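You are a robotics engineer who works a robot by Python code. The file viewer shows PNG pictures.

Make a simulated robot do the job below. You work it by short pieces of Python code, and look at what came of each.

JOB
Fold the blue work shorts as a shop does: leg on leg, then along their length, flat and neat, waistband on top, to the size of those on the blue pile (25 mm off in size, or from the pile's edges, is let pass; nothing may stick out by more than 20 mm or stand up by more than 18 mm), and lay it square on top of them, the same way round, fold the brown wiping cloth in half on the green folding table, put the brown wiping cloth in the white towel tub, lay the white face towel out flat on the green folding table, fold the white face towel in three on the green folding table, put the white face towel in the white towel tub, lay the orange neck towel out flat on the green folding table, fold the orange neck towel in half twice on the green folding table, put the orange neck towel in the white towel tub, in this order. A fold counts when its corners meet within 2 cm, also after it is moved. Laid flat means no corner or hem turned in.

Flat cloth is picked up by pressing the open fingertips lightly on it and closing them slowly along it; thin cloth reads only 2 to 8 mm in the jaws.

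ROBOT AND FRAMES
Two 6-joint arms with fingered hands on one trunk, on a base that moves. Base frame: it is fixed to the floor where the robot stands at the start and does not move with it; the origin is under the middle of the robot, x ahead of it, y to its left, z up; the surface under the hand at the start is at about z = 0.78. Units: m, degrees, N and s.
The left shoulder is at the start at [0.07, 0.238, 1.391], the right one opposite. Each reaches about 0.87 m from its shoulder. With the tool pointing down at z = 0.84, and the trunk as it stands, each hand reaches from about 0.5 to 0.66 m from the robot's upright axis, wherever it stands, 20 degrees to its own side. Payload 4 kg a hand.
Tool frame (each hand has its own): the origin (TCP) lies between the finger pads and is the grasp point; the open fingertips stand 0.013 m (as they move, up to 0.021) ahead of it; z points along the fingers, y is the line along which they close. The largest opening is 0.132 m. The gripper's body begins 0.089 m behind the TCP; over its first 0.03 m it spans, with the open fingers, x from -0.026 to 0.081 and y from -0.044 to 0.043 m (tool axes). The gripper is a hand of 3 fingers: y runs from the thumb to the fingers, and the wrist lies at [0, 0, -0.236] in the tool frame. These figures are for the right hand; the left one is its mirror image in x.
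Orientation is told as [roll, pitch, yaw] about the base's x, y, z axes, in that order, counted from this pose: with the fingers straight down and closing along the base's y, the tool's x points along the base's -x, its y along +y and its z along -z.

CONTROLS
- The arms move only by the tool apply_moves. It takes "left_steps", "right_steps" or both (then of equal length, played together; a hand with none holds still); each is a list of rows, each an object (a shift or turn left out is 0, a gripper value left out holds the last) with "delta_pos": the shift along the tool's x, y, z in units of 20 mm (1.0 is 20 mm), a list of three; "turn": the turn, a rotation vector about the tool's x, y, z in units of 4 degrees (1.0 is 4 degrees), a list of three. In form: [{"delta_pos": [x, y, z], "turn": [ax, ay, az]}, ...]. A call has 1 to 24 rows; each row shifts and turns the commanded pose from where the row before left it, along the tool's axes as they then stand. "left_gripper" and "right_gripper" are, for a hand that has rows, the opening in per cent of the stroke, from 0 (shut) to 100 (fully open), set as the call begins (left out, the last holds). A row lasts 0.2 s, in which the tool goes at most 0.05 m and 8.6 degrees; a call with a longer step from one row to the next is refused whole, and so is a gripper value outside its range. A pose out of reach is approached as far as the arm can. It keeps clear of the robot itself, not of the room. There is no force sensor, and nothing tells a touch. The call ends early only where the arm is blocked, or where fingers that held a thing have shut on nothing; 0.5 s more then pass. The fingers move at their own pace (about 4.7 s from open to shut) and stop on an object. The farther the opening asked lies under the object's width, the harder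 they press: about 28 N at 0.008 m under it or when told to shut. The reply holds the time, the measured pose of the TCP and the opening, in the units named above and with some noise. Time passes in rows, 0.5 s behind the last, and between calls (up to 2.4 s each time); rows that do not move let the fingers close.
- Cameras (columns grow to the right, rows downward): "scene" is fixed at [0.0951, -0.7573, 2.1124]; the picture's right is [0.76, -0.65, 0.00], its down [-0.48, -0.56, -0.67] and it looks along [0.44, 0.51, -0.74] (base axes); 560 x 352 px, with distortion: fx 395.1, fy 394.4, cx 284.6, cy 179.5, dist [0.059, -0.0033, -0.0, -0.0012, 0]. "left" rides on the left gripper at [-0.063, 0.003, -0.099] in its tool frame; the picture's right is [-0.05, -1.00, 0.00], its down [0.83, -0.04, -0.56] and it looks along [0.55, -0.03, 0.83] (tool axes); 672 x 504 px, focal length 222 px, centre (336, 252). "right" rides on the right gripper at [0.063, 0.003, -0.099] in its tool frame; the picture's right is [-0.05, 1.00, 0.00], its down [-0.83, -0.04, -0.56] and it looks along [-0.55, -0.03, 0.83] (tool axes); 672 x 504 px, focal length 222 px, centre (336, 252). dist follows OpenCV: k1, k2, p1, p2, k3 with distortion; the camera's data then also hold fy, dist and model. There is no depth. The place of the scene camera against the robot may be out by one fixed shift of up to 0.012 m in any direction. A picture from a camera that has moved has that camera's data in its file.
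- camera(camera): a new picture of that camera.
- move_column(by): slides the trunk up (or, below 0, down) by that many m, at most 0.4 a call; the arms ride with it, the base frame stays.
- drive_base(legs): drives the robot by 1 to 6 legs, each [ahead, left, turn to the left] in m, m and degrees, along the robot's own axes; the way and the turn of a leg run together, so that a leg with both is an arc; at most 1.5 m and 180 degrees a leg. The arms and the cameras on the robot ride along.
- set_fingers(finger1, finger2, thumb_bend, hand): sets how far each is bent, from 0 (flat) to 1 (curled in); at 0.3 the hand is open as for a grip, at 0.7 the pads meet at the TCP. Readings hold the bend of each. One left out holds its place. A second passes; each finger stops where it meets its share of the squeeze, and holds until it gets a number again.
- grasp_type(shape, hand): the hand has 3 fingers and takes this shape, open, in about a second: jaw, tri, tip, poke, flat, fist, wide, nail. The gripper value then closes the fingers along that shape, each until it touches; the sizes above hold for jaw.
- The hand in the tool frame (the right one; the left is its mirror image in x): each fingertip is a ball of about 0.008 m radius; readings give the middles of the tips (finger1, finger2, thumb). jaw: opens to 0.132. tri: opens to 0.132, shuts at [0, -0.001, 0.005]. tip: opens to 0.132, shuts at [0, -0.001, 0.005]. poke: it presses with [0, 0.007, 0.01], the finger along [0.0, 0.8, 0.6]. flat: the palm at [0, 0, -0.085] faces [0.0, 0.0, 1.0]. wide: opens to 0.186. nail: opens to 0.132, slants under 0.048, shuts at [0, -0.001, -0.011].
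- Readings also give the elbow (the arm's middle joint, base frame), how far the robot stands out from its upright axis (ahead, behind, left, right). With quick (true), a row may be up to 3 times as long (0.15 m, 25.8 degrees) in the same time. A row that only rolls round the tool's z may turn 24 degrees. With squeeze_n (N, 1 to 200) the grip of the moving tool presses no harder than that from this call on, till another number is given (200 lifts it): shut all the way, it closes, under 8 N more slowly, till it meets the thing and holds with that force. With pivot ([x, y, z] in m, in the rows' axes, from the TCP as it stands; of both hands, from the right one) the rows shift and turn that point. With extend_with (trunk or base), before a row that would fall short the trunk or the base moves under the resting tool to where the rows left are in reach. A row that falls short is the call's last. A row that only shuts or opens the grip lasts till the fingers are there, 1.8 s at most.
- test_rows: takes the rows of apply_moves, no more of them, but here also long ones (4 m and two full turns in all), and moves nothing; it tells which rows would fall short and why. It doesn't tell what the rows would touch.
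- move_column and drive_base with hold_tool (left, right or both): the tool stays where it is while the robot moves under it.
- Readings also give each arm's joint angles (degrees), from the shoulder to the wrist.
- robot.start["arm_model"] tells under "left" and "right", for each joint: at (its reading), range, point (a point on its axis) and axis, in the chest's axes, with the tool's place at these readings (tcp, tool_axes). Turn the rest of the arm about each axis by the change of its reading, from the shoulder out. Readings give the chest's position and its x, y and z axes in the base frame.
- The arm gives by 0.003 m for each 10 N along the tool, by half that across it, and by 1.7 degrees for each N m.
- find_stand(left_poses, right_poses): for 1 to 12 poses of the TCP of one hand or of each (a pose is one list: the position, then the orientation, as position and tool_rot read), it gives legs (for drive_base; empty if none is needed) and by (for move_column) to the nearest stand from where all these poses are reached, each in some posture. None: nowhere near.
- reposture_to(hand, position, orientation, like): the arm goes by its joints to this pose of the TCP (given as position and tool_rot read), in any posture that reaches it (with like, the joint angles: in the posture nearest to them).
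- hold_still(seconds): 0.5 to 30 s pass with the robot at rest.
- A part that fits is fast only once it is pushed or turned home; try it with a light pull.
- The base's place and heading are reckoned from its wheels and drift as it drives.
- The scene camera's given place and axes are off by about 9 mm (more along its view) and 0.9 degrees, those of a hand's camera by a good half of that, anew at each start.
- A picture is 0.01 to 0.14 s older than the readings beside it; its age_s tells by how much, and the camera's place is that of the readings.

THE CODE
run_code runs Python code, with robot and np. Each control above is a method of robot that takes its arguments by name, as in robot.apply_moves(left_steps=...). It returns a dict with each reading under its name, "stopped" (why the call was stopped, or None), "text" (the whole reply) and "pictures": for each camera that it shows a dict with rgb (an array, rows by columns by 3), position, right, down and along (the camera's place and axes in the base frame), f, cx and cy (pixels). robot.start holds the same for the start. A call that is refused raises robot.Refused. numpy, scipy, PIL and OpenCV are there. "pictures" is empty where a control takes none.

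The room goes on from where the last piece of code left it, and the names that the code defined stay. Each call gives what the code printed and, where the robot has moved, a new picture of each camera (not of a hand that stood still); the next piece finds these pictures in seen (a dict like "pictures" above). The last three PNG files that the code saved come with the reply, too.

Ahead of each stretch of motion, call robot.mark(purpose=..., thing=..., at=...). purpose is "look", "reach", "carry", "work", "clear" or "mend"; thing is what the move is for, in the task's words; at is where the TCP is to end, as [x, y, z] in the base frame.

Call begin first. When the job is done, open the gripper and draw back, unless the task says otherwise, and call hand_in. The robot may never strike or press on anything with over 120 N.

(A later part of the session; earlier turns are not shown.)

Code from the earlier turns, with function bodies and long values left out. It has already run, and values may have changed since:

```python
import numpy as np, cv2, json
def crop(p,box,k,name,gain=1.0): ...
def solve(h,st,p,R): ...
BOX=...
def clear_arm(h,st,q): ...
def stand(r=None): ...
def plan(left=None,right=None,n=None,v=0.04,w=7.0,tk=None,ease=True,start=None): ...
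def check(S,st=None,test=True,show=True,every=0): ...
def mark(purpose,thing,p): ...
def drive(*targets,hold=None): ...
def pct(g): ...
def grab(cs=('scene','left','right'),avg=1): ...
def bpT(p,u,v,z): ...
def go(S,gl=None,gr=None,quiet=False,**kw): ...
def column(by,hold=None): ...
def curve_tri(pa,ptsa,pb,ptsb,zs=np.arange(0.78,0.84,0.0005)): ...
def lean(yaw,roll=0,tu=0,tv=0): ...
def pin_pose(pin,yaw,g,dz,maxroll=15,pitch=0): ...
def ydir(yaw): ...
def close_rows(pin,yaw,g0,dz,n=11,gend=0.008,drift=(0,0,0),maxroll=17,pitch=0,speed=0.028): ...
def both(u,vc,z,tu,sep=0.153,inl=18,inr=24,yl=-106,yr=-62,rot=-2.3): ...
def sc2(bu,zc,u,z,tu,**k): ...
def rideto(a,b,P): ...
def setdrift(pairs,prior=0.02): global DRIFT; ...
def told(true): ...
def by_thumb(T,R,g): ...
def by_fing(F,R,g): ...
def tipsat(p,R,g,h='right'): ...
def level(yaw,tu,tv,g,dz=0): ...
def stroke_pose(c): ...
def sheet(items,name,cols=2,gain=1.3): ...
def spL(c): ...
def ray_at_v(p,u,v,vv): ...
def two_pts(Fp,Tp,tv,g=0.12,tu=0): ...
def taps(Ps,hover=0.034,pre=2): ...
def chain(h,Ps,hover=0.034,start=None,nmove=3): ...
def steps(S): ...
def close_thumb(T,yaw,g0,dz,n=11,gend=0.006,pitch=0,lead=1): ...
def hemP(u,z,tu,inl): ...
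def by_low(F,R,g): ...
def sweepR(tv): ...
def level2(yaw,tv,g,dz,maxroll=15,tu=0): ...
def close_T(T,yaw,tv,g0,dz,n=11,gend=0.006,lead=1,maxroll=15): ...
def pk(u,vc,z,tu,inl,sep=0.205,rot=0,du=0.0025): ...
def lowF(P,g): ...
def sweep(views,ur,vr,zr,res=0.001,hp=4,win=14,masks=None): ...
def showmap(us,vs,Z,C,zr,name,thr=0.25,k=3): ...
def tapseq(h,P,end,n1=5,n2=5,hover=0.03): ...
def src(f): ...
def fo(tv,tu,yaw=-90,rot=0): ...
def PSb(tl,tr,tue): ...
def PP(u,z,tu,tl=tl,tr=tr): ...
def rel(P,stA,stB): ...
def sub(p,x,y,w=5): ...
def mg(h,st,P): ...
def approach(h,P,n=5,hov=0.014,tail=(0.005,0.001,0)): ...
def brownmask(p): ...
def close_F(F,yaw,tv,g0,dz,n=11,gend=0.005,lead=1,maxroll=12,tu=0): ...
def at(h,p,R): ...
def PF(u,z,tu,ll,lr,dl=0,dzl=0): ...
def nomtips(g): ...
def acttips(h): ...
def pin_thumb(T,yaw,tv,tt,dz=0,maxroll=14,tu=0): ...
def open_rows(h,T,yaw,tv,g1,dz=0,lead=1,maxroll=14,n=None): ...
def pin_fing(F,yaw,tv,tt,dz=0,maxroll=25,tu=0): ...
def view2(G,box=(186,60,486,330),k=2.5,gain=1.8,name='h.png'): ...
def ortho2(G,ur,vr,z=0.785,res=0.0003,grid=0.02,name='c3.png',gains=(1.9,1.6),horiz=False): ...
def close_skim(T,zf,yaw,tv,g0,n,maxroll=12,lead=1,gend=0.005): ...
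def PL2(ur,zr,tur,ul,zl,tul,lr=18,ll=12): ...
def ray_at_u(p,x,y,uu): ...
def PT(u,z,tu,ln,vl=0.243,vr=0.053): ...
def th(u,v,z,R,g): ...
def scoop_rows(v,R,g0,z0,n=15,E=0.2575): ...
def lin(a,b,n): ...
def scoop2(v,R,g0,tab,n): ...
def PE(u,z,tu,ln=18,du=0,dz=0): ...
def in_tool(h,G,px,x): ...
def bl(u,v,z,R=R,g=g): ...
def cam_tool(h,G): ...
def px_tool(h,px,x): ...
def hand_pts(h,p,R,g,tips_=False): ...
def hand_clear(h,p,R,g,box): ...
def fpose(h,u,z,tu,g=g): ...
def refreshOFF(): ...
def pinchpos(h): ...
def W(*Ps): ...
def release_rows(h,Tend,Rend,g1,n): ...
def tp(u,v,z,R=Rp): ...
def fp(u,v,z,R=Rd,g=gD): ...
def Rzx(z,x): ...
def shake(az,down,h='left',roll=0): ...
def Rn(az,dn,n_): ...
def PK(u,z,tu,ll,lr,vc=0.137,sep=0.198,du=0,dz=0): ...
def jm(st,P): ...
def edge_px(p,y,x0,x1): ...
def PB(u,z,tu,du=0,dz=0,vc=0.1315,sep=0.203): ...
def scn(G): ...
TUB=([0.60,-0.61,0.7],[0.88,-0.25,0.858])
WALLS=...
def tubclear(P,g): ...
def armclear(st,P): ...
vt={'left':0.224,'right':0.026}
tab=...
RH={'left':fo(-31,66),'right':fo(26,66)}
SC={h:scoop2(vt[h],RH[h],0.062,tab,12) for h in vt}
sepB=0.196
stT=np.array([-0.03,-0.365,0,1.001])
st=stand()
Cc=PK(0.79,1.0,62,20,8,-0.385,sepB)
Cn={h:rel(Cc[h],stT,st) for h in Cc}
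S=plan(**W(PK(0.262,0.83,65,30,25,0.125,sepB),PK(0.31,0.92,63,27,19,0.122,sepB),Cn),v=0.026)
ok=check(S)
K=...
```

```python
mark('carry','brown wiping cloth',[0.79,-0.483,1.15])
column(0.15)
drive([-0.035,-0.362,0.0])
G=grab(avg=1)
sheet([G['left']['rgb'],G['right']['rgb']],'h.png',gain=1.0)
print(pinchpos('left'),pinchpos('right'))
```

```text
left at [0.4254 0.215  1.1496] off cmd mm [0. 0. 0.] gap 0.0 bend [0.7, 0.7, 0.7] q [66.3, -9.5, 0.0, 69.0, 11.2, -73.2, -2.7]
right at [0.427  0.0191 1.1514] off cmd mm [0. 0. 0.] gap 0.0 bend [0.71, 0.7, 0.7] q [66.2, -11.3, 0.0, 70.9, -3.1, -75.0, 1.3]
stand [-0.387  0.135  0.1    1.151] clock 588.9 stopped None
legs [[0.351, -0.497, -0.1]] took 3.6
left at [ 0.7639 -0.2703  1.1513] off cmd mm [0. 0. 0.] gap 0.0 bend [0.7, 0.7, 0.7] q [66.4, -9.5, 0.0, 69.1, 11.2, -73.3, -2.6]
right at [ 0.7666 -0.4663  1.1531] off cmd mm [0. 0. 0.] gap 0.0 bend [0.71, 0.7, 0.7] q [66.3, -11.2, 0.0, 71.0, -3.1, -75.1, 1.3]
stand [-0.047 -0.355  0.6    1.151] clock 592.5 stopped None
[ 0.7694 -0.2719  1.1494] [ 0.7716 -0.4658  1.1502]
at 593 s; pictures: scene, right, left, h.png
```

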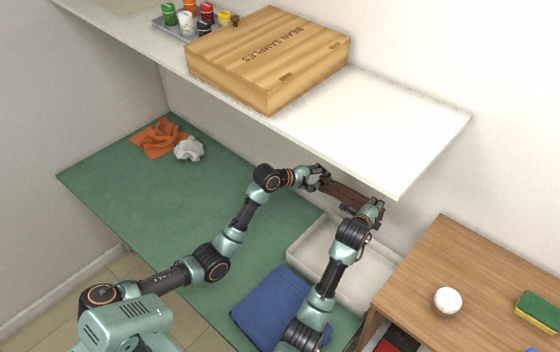

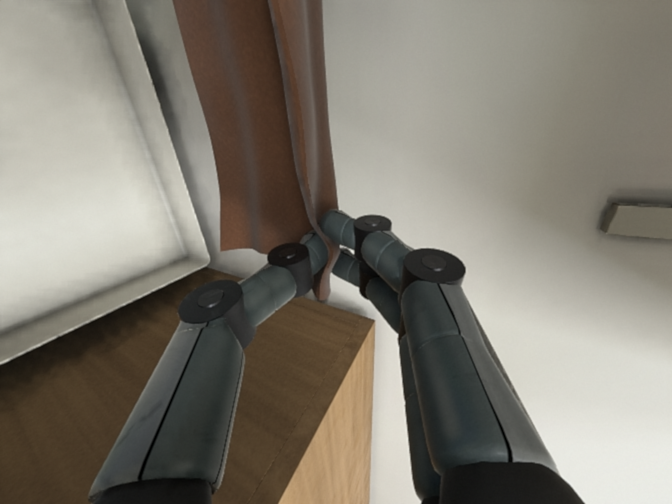

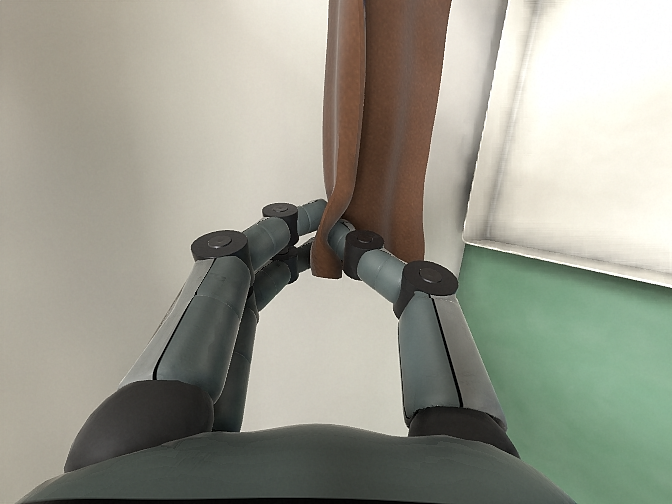

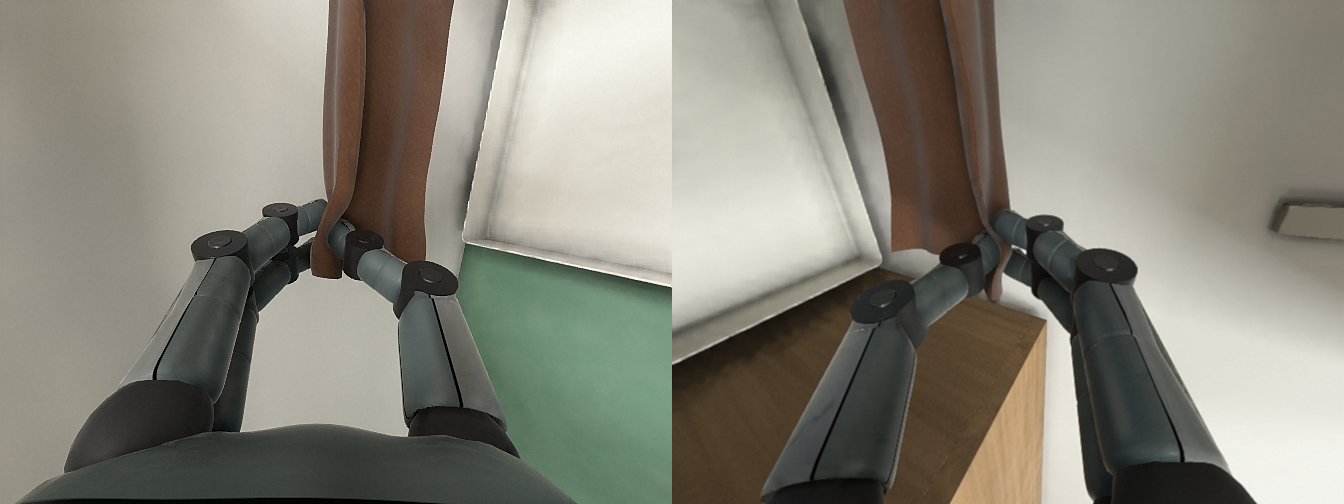

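```python
print('left cam rim',[bpT(G['left'],x,y,0.855).round(4).tolist() for x,y in[(463,241),(508,2),(671,287)]])
print('right cam rim',[bpT(G['right'],x,y,0.855).round(4).tolist() for x,y in[(210,262),(127,2),(1,362)]])
for z in(1.10,1.12,1.14): print('cab top',z,bpT(G['right'],374,320,z).round(4),bpT(G['right'],280,500,z).round(4))
sc=scn(G)
print('scene far-left',bpT(sc,327.5,209.5,0.855).round(4),bpT(sc,285.7,250.5,0.855).round(4))
print('hem',[bpT(G['right'],221,250,z).round(4).tolist() for z in(1.04,1.05,1.06)],[bpT(G['left'],425,261,z).round(4).tolist() for z in(1.04,1.05,1.06)])
crop(G['scene'],(290,150,410,240),8,'s.png',1.2)
```

```text
left cam rim [[0.8662, -0.2334, 0.855], [0.8684, -0.5433, 0.855], [0.6751, -0.2302, 0.855]]
right cam rim [[0.8627, -0.5809, 0.855], [0.8668, -0.2642, 0.855], [0.6505, -0.5822, 0.855]]
cab top 1.1 [ 0.9903 -0.7172  1.1   ] [ 0.7253 -0.7245  1.1   ]
cab top 1.12 [ 0.9317 -0.6609  1.12  ] [ 0.7165 -0.6668  1.12  ]
cab top 1.14 [ 0.873  -0.6046  1.14  ] [ 0.7076 -0.6091  1.14  ]
scene far-left [ 0.879  -0.2465  0.855 ] [ 0.6198 -0.2431  0.855 ]
hem [[0.7772, -0.4895, 1.04], [0.7713, -0.4852, 1.05], [0.7653, -0.4808, 1.06]] [[0.7883, -0.2399, 1.04], [0.7806, -0.2431, 1.05], [0.7729, -0.2462, 1.06]]
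at 593 s; pictures: s.png
```

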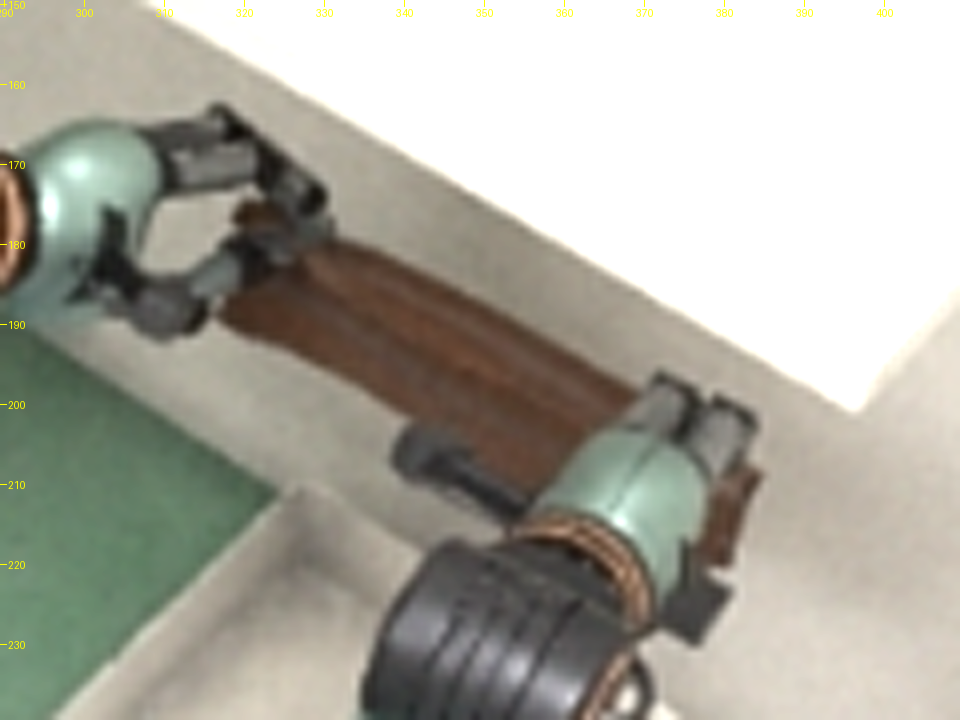

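```python
def settub(vl,ufar):
    global TUB,WALLS
    un=ufar-0.262; vr=vl-0.35
    TUB=([un-0.004,vr-0.004,0.7],[ufar+0.006,vl+0.004,0.858]); BOX['cab']=([0.47,-2,0],[1,vr-0.022,1.15])
    BOX['pile']=([un-0.31,vl-0.32,0.7],[un-0.015,vl,0.852]); BOX['back']=([ufar+0.02,-3,0],[2,3,3])
    WALLS={'near':([un-0.006,vr,0.7],[un+0.008,vl,0.858]),'left':([un,vl-0.009,0.7],[ufar,vl+0.004,0.858]),'right':([un,vr-0.004,0.7],[ufar,vr+0.009,0.858]),'far':([ufar-0.008,vr,0.7],[ufar+0.01,vl,0.858]),'floor':([un,vr,0.7],[ufar,vl,0.786])}
settub(-0.232,0.866)
vc=-0.402
def PTb(u,z,tu,l_=21,r_=4): return PK(u,z,tu,l_,r_,vc,0.195)
st=stand()
Ps=[PTb(0.80,1.0,64),PTb(0.812,0.94,67),PTb(0.825,0.905,68),PTb(0.815,0.882,64),PTb(0.785,0.856,54),PTb(0.75,0.828,41),PTb(0.722,0.81,32),PTb(0.714,0.803,29)]
for P in Ps: print(round(jm(st,P)),armclear(st,P),tubclear(P,0.0))
S=plan(**W(*Ps),v=0.025)
ok=check(S); print(steps(S))
```

```text
8 ('cab', 0.024) {'near': 0.161, 'left': 0.127, 'right': 0.138, 'far': 0.146, 'floor': 0.19}
8 ('cab', 0.023) {'near': 0.11, 'left': 0.07, 'right': 0.087, 'far': 0.089, 'floor': 0.127}
10 ('cab', 0.022) {'near': 0.093, 'left': 0.044, 'right': 0.066, 'far': 0.055, 'floor': 0.092}
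9 ('cab', 0.022) {'near': 0.078, 'left': 0.03, 'right': 0.059, 'far': 0.053, 'floor': 0.072}
8 ('cab', 0.023) {'near': 0.056, 'left': 0.023, 'right': 0.055, 'far': 0.064, 'floor': 0.056}
8 ('cab', 0.023) {'near': 0.036, 'left': 0.017, 'right': 0.05, 'far': 0.093, 'floor': 0.034}
8 ('cab', 0.023) {'near': 0.02, 'left': 0.013, 'right': 0.048, 'far': 0.117, 'floor': 0.019}
8 ('cab', 0.022) {'near': 0.016, 'left': 0.01, 'right': 0.047, 'far': 0.122, 'floor': 0.013}
rows 29 tight: {'left j2': (7.59, 9), 'right j2': (9.714, 19), 'right cab': (0.022, 15), 'right pile': (0.038, 19), 'left tub': (-0.041, 28), 'right tub': (-0.038, 28), 'left pile': (0.043, 28)}
every row is in reach
{'left': (np.float64(0.024), np.float64(3.7)), 'right': (np.float64(0.023), np.float64(3.7))}
at 593 s; pictures: scene
```

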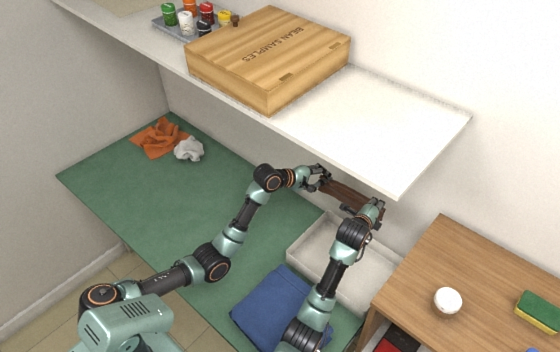

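```python
S1=plan(**W(*Ps[:3]),v=0.035)
S2=plan(**W(*Ps[3:]),v=0.014,start=Ps[2])
S={h:S1[h]+S2[h] for h in S1}
ok=check(S); print(steps(S))
if ok:
    mark('carry','brown wiping cloth',S['right'][-1][0])
    go(S)
    G=grab(avg=2)
    view2(G,box=(156,0,516,360),k=2.2,gain=1.4)
    crop(G['scene'],(280,190,420,320),7,'s.png',1.1)
```

```text
rows 25 tight: {'left j2': (7.597, 4), 'right j2': (9.715, 16), 'right cab': (0.022, 8), 'right pile': (0.038, 16), 'left tub': (-0.041, 24), 'right tub': (-0.038, 24), 'left pile': (0.043, 24)}
every row is in reach
{'left': (np.float64(0.034), np.float64(3.9)), 'right': (np.float64(0.034), np.float64(3.9))}
left at [ 0.7112 -0.3043  0.8065] off cmd mm [ 0.7 -1.5 -1.1] gap 0.0 bend [0.7, 0.71, 0.7] q [51.8, -10.8, 0.0, 47.1, 12.2, -68.8, -0.4]
right at [ 0.7123 -0.5007  0.8073] off cmd mm [ 1.  -1.2 -0.9] gap 0.0 bend [0.71, 0.7, 0.7] q [49.0, -7.9, 0.0, 55.3, -3.5, -74.8, 3.9]
stand [-0.047 -0.357  0.6    1.151] clock 599.0 stopped None
at 599 s; pictures: scene, right, left, h.png, s.png
```

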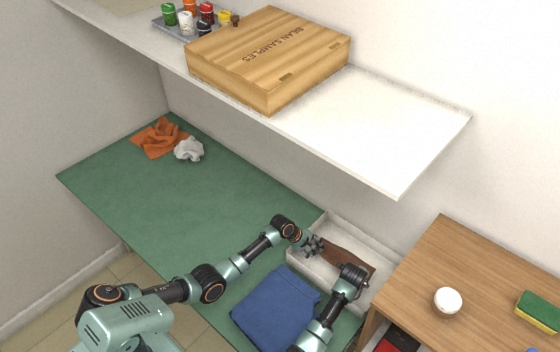

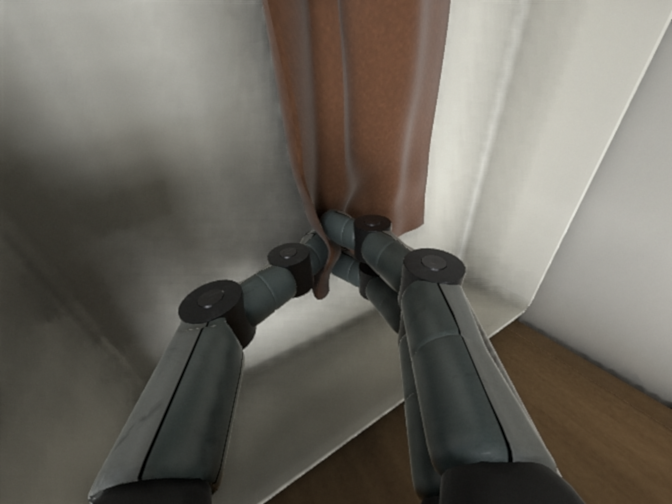

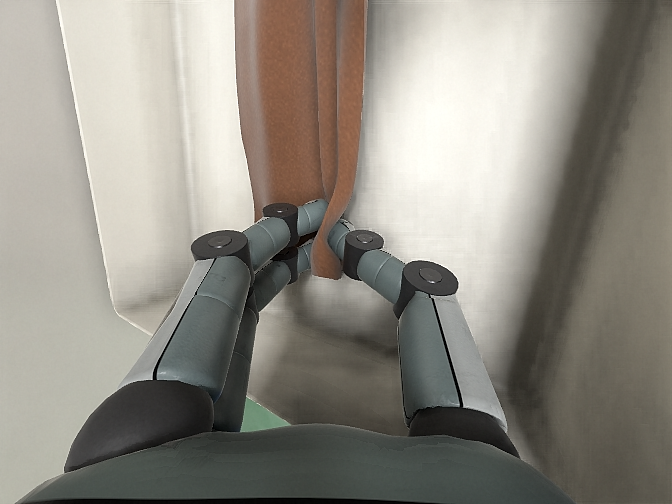

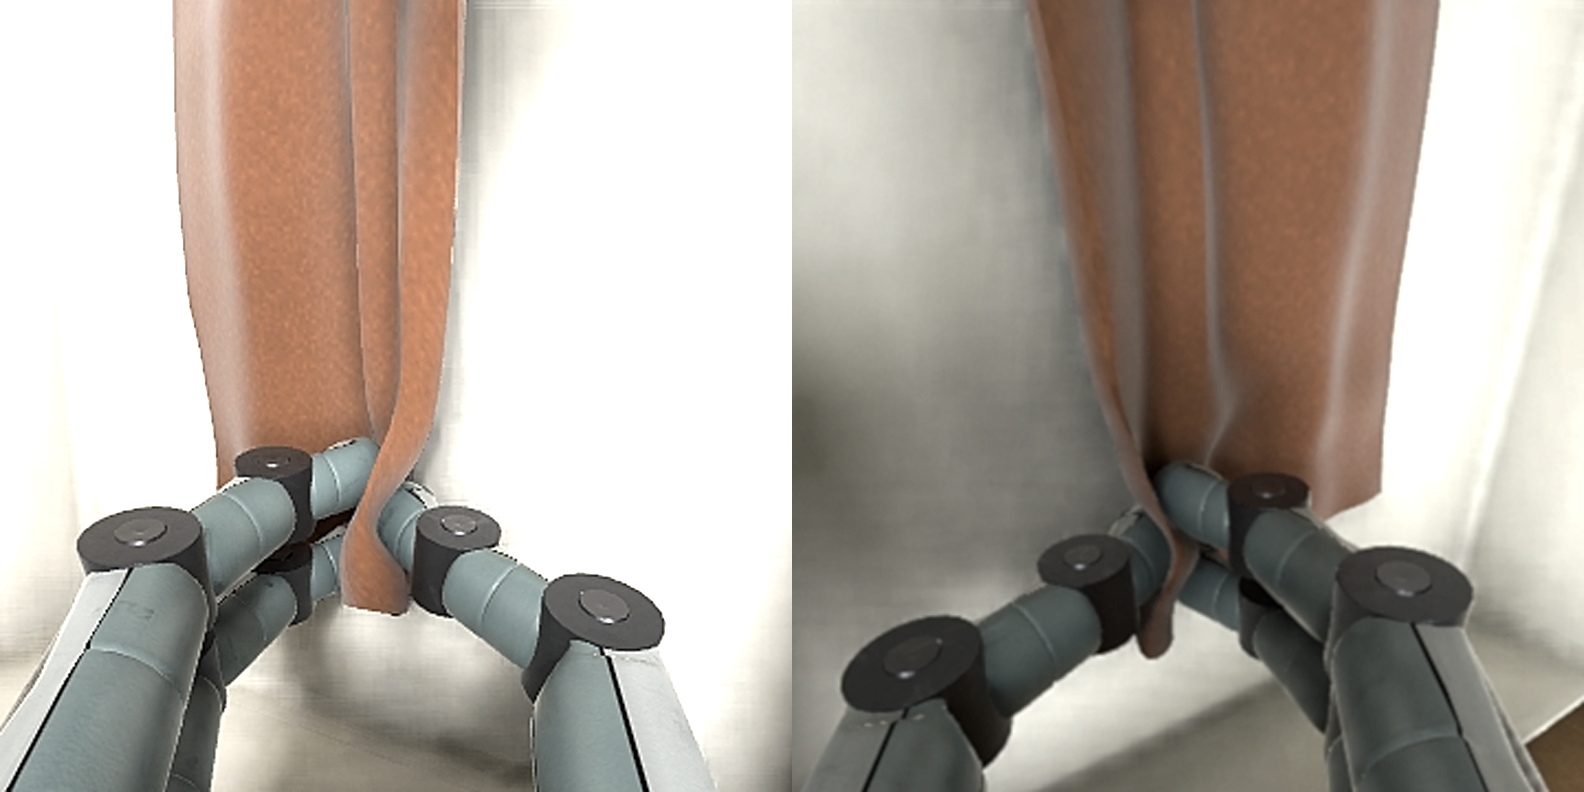

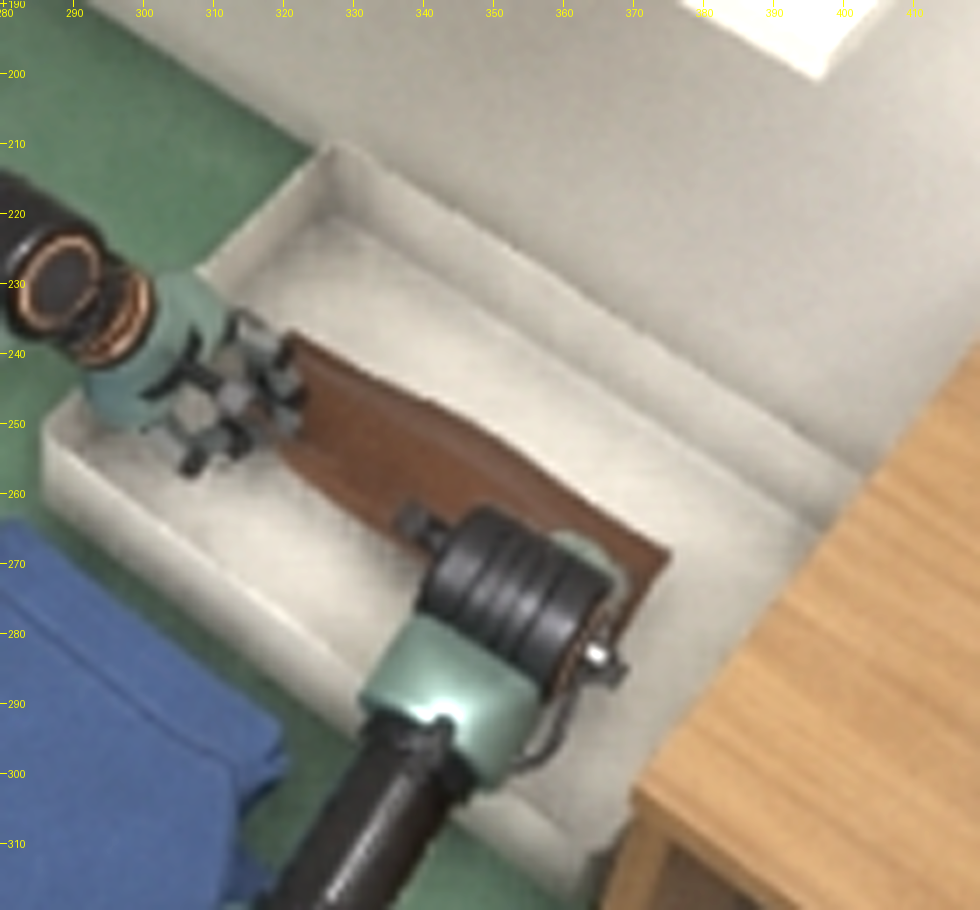

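```python
G=grab(avg=4)
crop(G['right'],(280,130,450,310),6,'b.png',2.0); crop(G['left'],(220,130,390,310),6,'a.png',2.0)
print('R far edge',[bpT(G['right'],x,y,0.79).round(4).tolist() for x,y in[(424,225),(430,150),(450,5)]])
print('L far edge',[bpT(G['left'],x,y,0.79).round(4).tolist() for x,y in[(254,215),(241,130),(235,5)]])
print('ridge',bpT(G['right'],348,160,0.795).round(4),bpT(G['left'],321,160,0.795).round(4),'band',bpT(G['right'],402,160,0.795).round(4),bpT(G['left'],265,160,0.795).round(4))
zs=np.arange(0.78,0.83,0.0005)
print(curve_tri(G['right'],[(428,170),(432,130),(440,70),(447,25)],G['left'],[(254,215),(248,170),(241,130),(236,60),(235,2)],zs))
print(curve_tri(G['right'],[(349,170),(346,120),(344,60),(342,15)],G['left'],[(325,200),(321,160),(318,100),(316,40),(314,2)],zs))
```

```text
R far edge [[0.8, -0.5141, 0.79], [0.7956, -0.4616, 0.79], [0.7961, -0.3964, 0.79]]
L far edge [[0.7862, -0.3103, 0.79], [0.7967, -0.369, 0.79], [0.7978, -0.4417, 0.79]]
ridge [ 0.7315 -0.4597  0.795 ] [ 0.7262 -0.346   0.795 ] band [ 0.7676 -0.4639  0.795 ] [ 0.7693 -0.3474  0.795 ]
[[ 0.8081 -0.4765  0.78   43.8775]
 [ 0.805  -0.4508  0.7815  2.9666]
 [ 0.7745 -0.4253  0.8075  2.9172]
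 [ 0.7622 -0.4144  0.8185  2.1128]]
[[ 0.741  -0.4675  0.78   77.6208]
 [ 0.7402 -0.4421  0.78   20.2249]
 [ 0.7402 -0.4176  0.78    3.0273]
 [ 0.74   -0.4022  0.78    1.322 ]]
at 599 s; pictures: b.png, a.png
```

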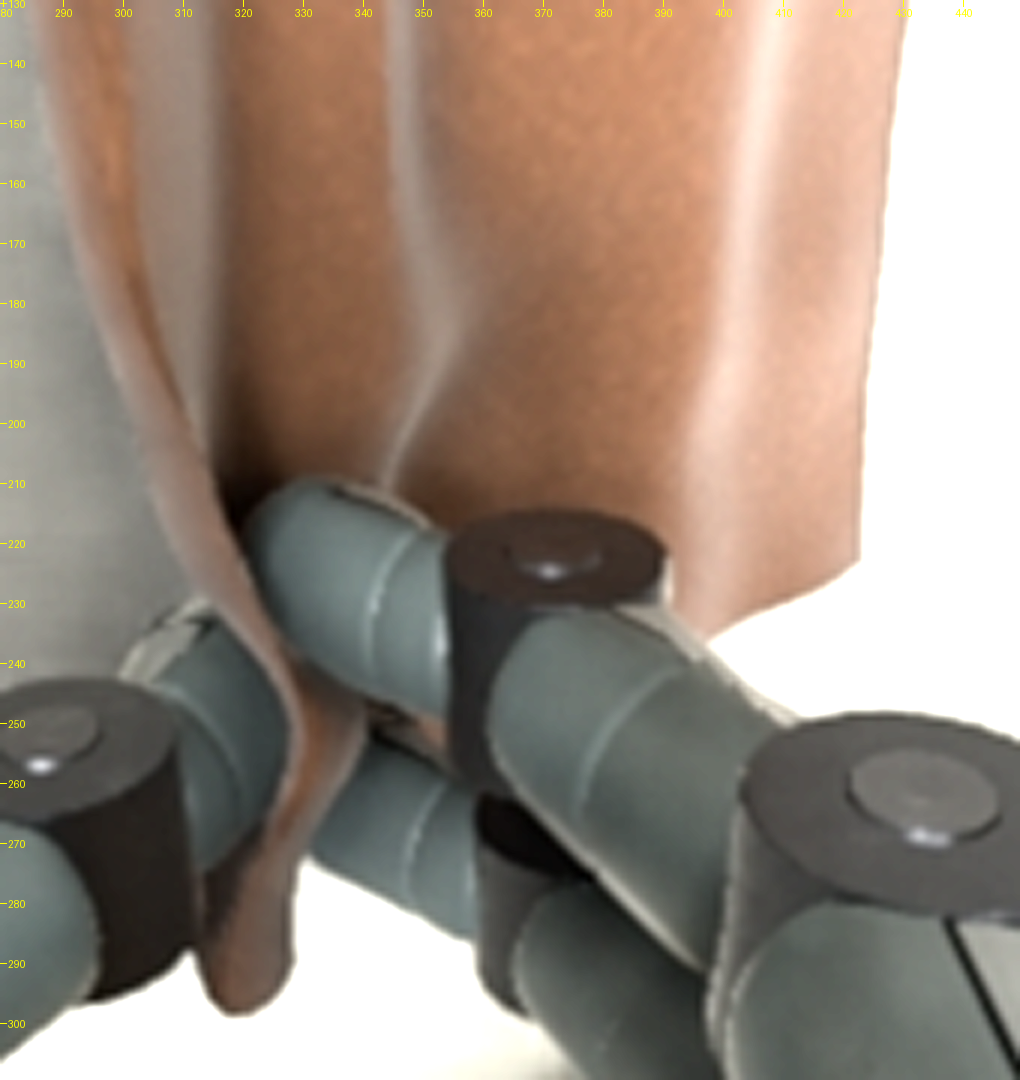

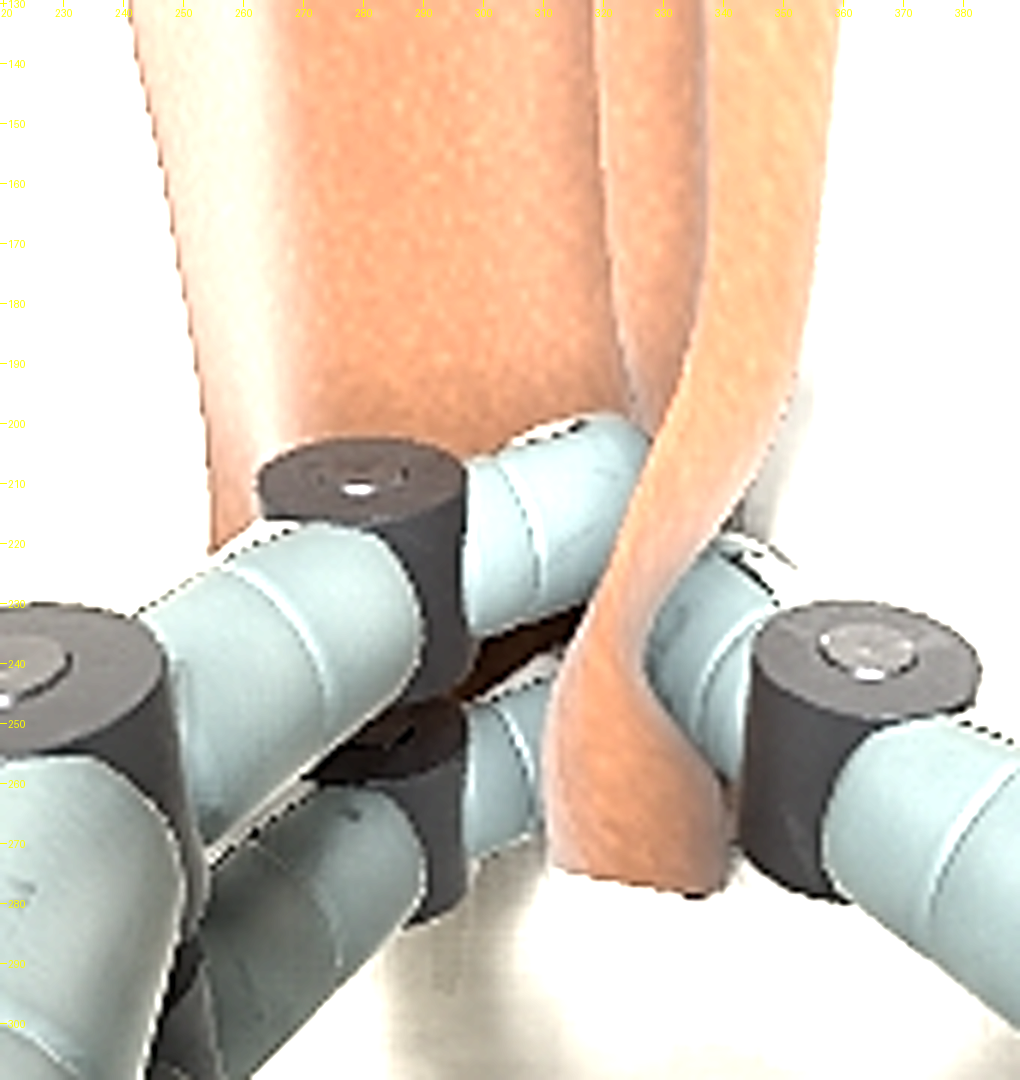

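```python
st=stand()
Ps=[PTb(0.697,0.801,20,20,4),PTb(0.680,0.80,11,19,4)]
for P in Ps: print(round(jm(st,P)),armclear(st,P),tubclear(P,0.0),tubclear(P,0.025)['near'])
S=plan(**W(*Ps),v=0.008)
ok=check(S); print(steps(S))
G0=G
if ok and tubclear(Ps[-1],0)['near']>0.007:
    mark('carry','brown wiping cloth',S['right'][-1][0])
    go(S)
    G=grab(avg=3)
    view2(G,box=(156,0,516,360),k=2.2,gain=1.4)
    crop(G['scene'],(280,190,420,320),7,'s.png',1.1)
```

```text
9 ('cab', 0.022) {'near': 0.016, 'left': 0.019, 'right': 0.046, 'far': 0.131, 'floor': 0.014} 0.012
2 ('cab', 0.021) {'near': 0.011, 'left': 0.019, 'right': 0.046, 'far': 0.14, 'floor': 0.016} 0.0
rows 6 tight: {'left j2': (8.376, 0), 'left pile': (0.043, 0), 'left tub': (-0.041, 0), 'right j2': (10.601, 0), 'right cab': (0.021, 5), 'right pile': (0.044, 5), 'right tub': (-0.038, 0), 'left j3': (3.246, 5)}
every row is in reach
{'left': (np.float64(0.007), np.float64(4.0)), 'right': (np.float64(0.007), np.float64(4.0))}
left at [ 0.6802 -0.3049  0.8049] off cmd mm [ 2.2 -1.9 -0.7] gap 0.0 bend [0.7, 0.71, 0.7] q [67.7, -10.4, 0.0, 21.5, 13.6, -76.2, 5.2]
right at [ 0.6805 -0.5009  0.805 ] off cmd mm [ 1.4 -1.4 -0.7] gap 0.0 bend [0.71, 0.7, 0.7] q [61.6, -7.1, 0.0, 35.9, -0.6, -86.2, 5.6]
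stand [-0.047 -0.357  0.6    1.151] clock 600.6 stopped None
at 601 s; pictures: scene, right, left, h.png, s.png
```

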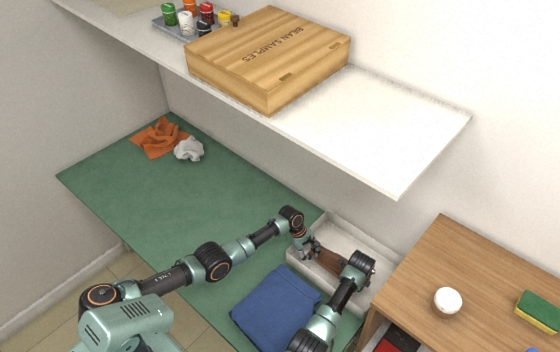

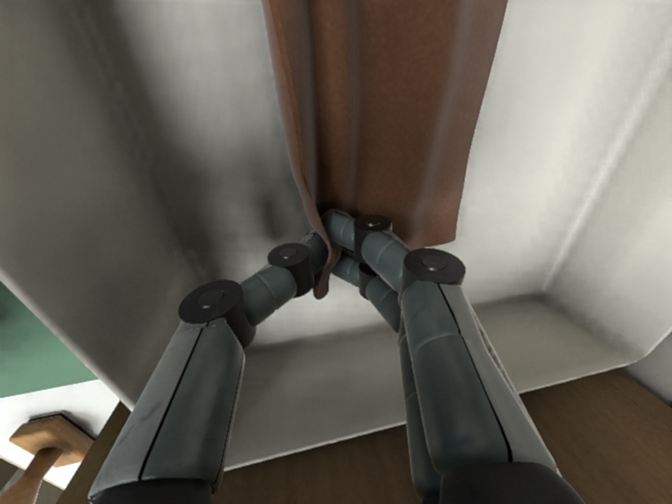

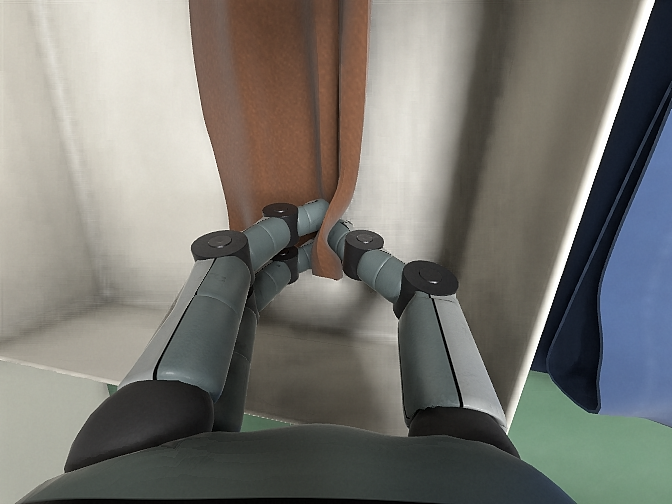

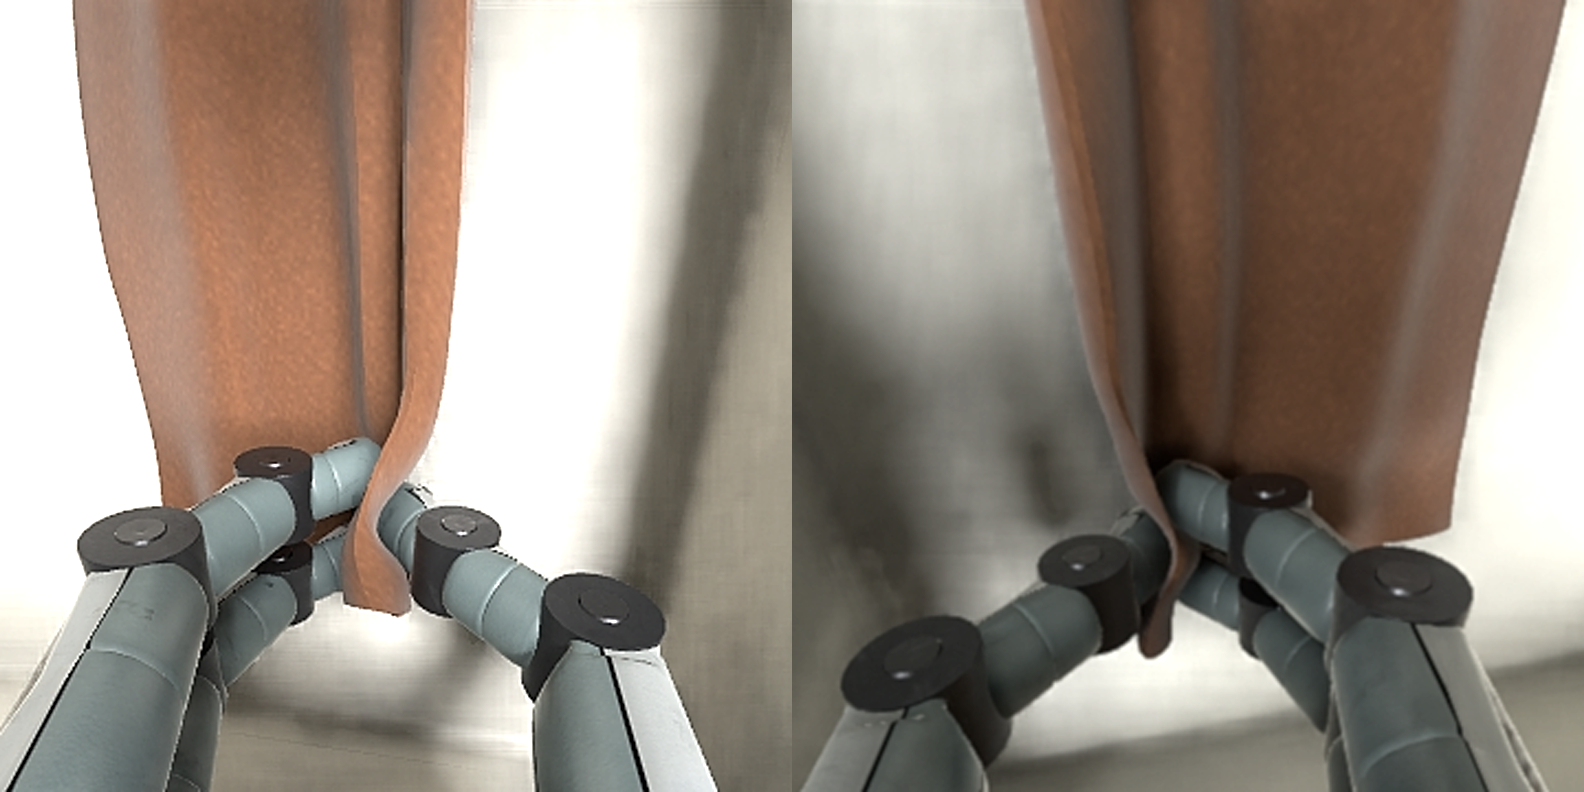

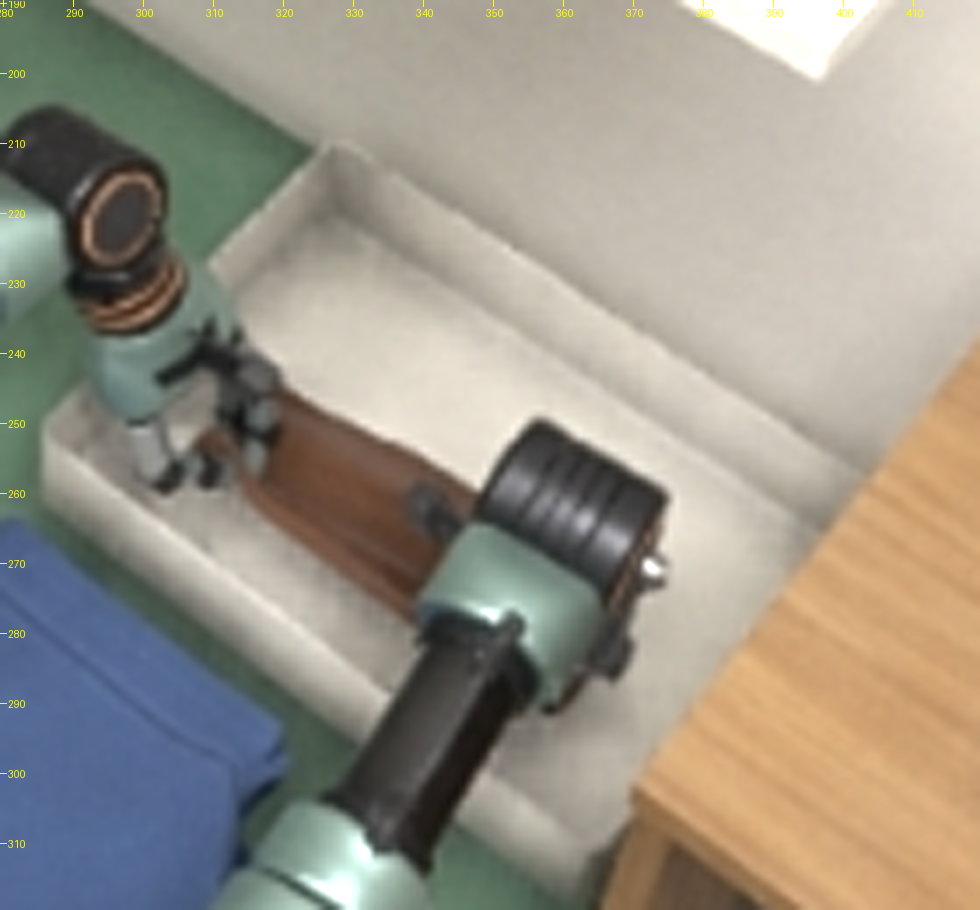

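```python
Ps=[PTb(0.688,0.83,19,20,4),PTb(0.69,0.858,26,21,4)]
S=plan(**W(*Ps),v=0.014)
ok=check(S)
mark('mend','brown wiping cloth',S['right'][-1][0])
go(S)
G=grab(avg=2)
view2(G,box=(186,0,486,330),k=2.6,gain=1.7)
crop(G['scene'],(280,190,420,320),7,'s.png',1.1)
```

```text
rows 6 tight: {'left j2': (6.846, 5), 'left pile': (0.045, 0), 'left tub': (-0.032, 0), 'right cab': (0.021, 0), 'right pile': (0.045, 0), 'right tub': (-0.029, 0), 'right j2': (9.602, 5)}
every row is in reach
left at [ 0.6877 -0.3043  0.8617] off cmd mm [ 1.  -1.5 -1.1] gap 0.0 bend [0.7, 0.71, 0.7] q [51.1, -11.9, 0.0, 59.4, 10.2, -83.1, 3.7]
right at [ 0.6885 -0.5007  0.8616] off cmd mm [ 0.9 -1.2 -1.7] gap 0.0 bend [0.71, 0.7, 0.7] q [49.8, -8.8, 0.0, 65.0, -4.3, -88.8, 4.1]
stand [-0.047 -0.357  0.6    1.151] clock 602.4 stopped None
at 602 s; pictures: scene, right, left, h.png, s.png
```

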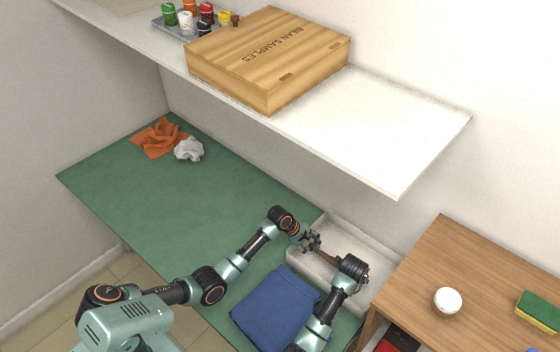

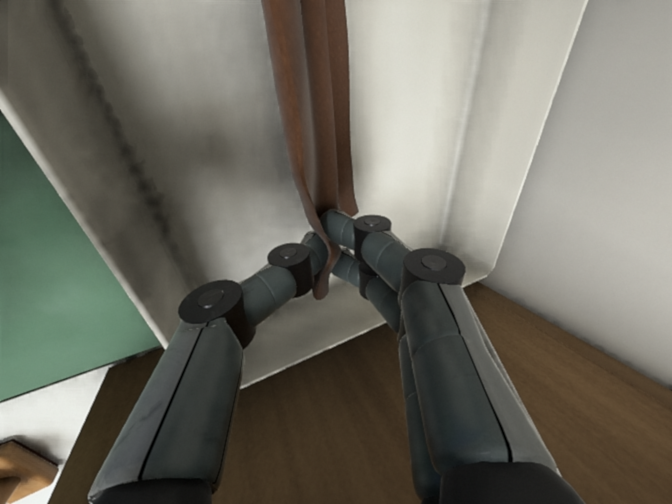

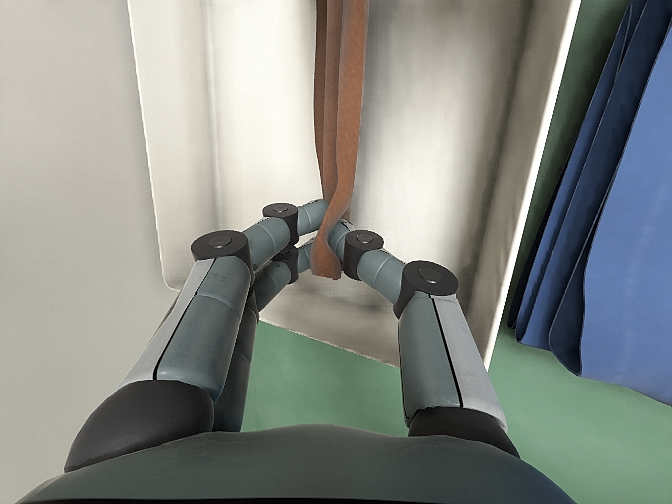

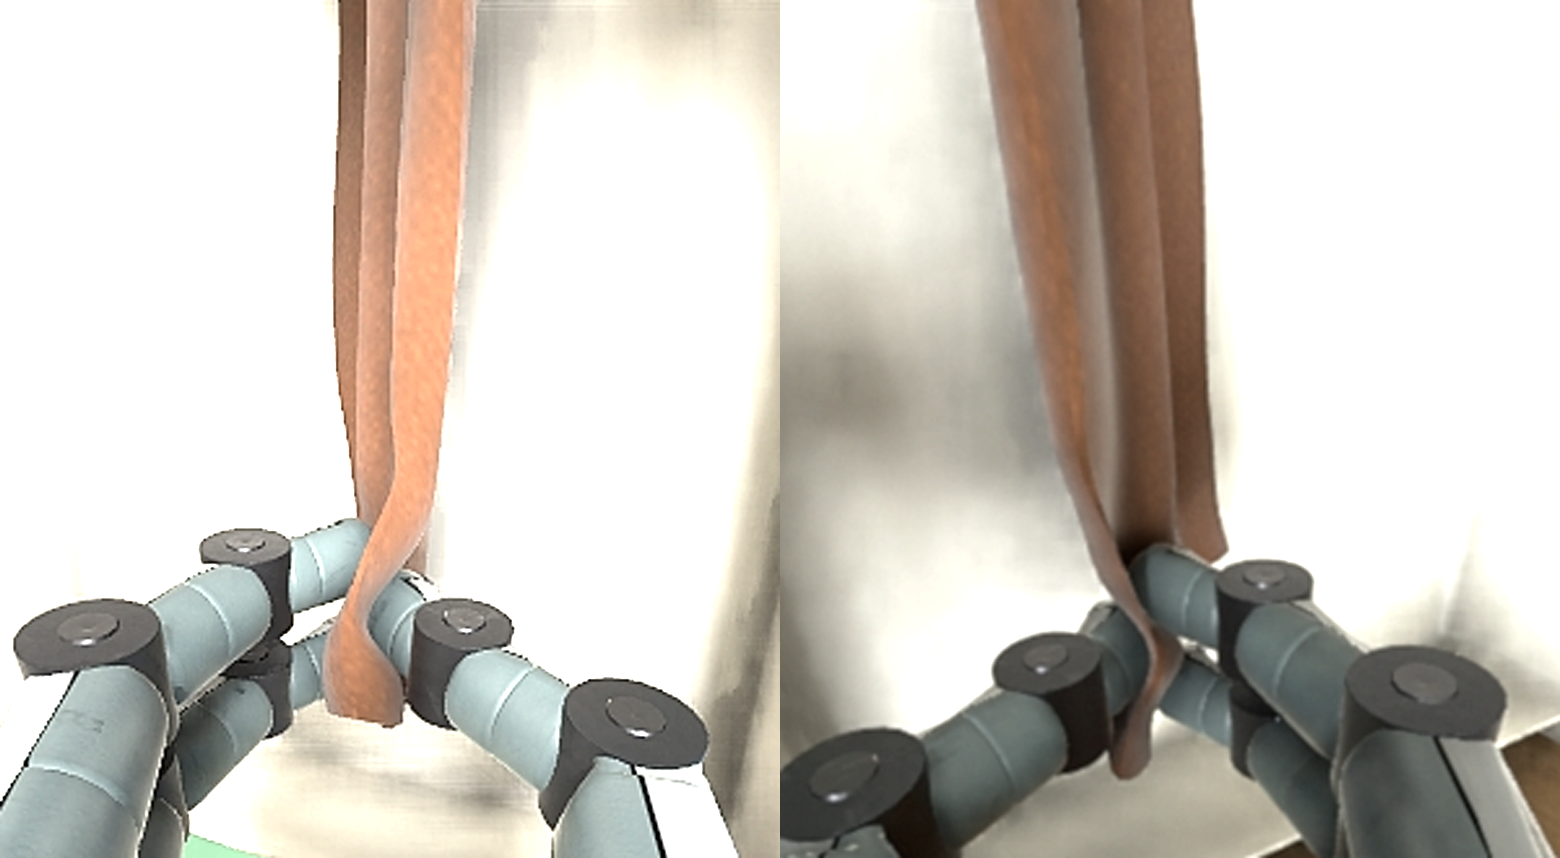

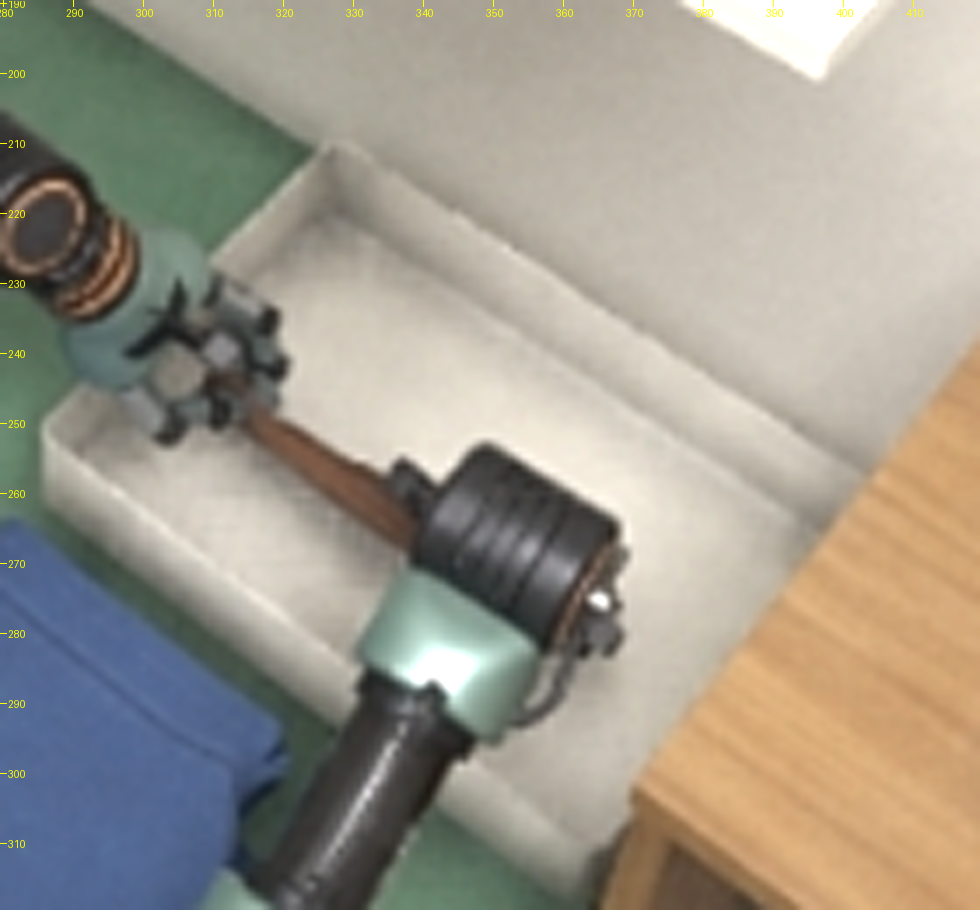

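```python
print(bpT(G['left'],350,215,0.788).round(4),bpT(G['right'],358,211,0.788).round(4),bpT(G['left'],315,100,0.788).round(4))
Ps=[PTb(0.70,0.866,48,23,4)]
st=stand(); print(jm(st,Ps[0]),armclear(st,Ps[0]),tubclear(Ps[0],0))
S=plan(**W(*Ps),v=0.014,w=6)
ok=check(S)
if ok and tubclear(Ps[0],0)['near']>0.008:
    go(S)
    G=grab(avg=2)
    view2(G,box=(186,0,486,330),k=2.6,gain=1.7)
    crop(G['scene'],(280,190,420,320),7,'s.png',1.1)
```

```text
[ 0.7057 -0.3122  0.788 ] [ 0.747  -0.5125  0.788 ] [ 0.7434 -0.4038  0.788 ]
1.8305884094057667 ('pile', 0.018) {'near': 0.019, 'left': 0.033, 'right': 0.059, 'far': 0.147, 'floor': 0.069}
rows 5 tight: {'left j2': (1.831, 4), 'left tub': (0.009, 4), 'right j2': (3.396, 4), 'right cab': (0.024, 0), 'right pile': (0.017, 3), 'right tub': (0.013, 4), 'left pile': (0.032, 4)}
every row is in reach
left at [ 0.6953 -0.3042  0.8691] off cmd mm [ 0.2 -1.6 -0.1] gap 0.0 bend [0.7, 0.71, 0.7] q [36.5, -13.3, 0.0, 76.8, 10.9, -66.4, -7.3]
right at [ 0.6972 -0.501   0.8694] off cmd mm [ 1.3 -1.5 -0.6] gap 0.0 bend [0.71, 0.7, 0.7] q [34.6, -10.9, 0.0, 83.0, -7.3, -69.5, 0.2]
stand [-0.047 -0.357  0.6    1.151] clock 603.8 stopped None
at 604 s; pictures: scene, right, left, h.png, s.png
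```

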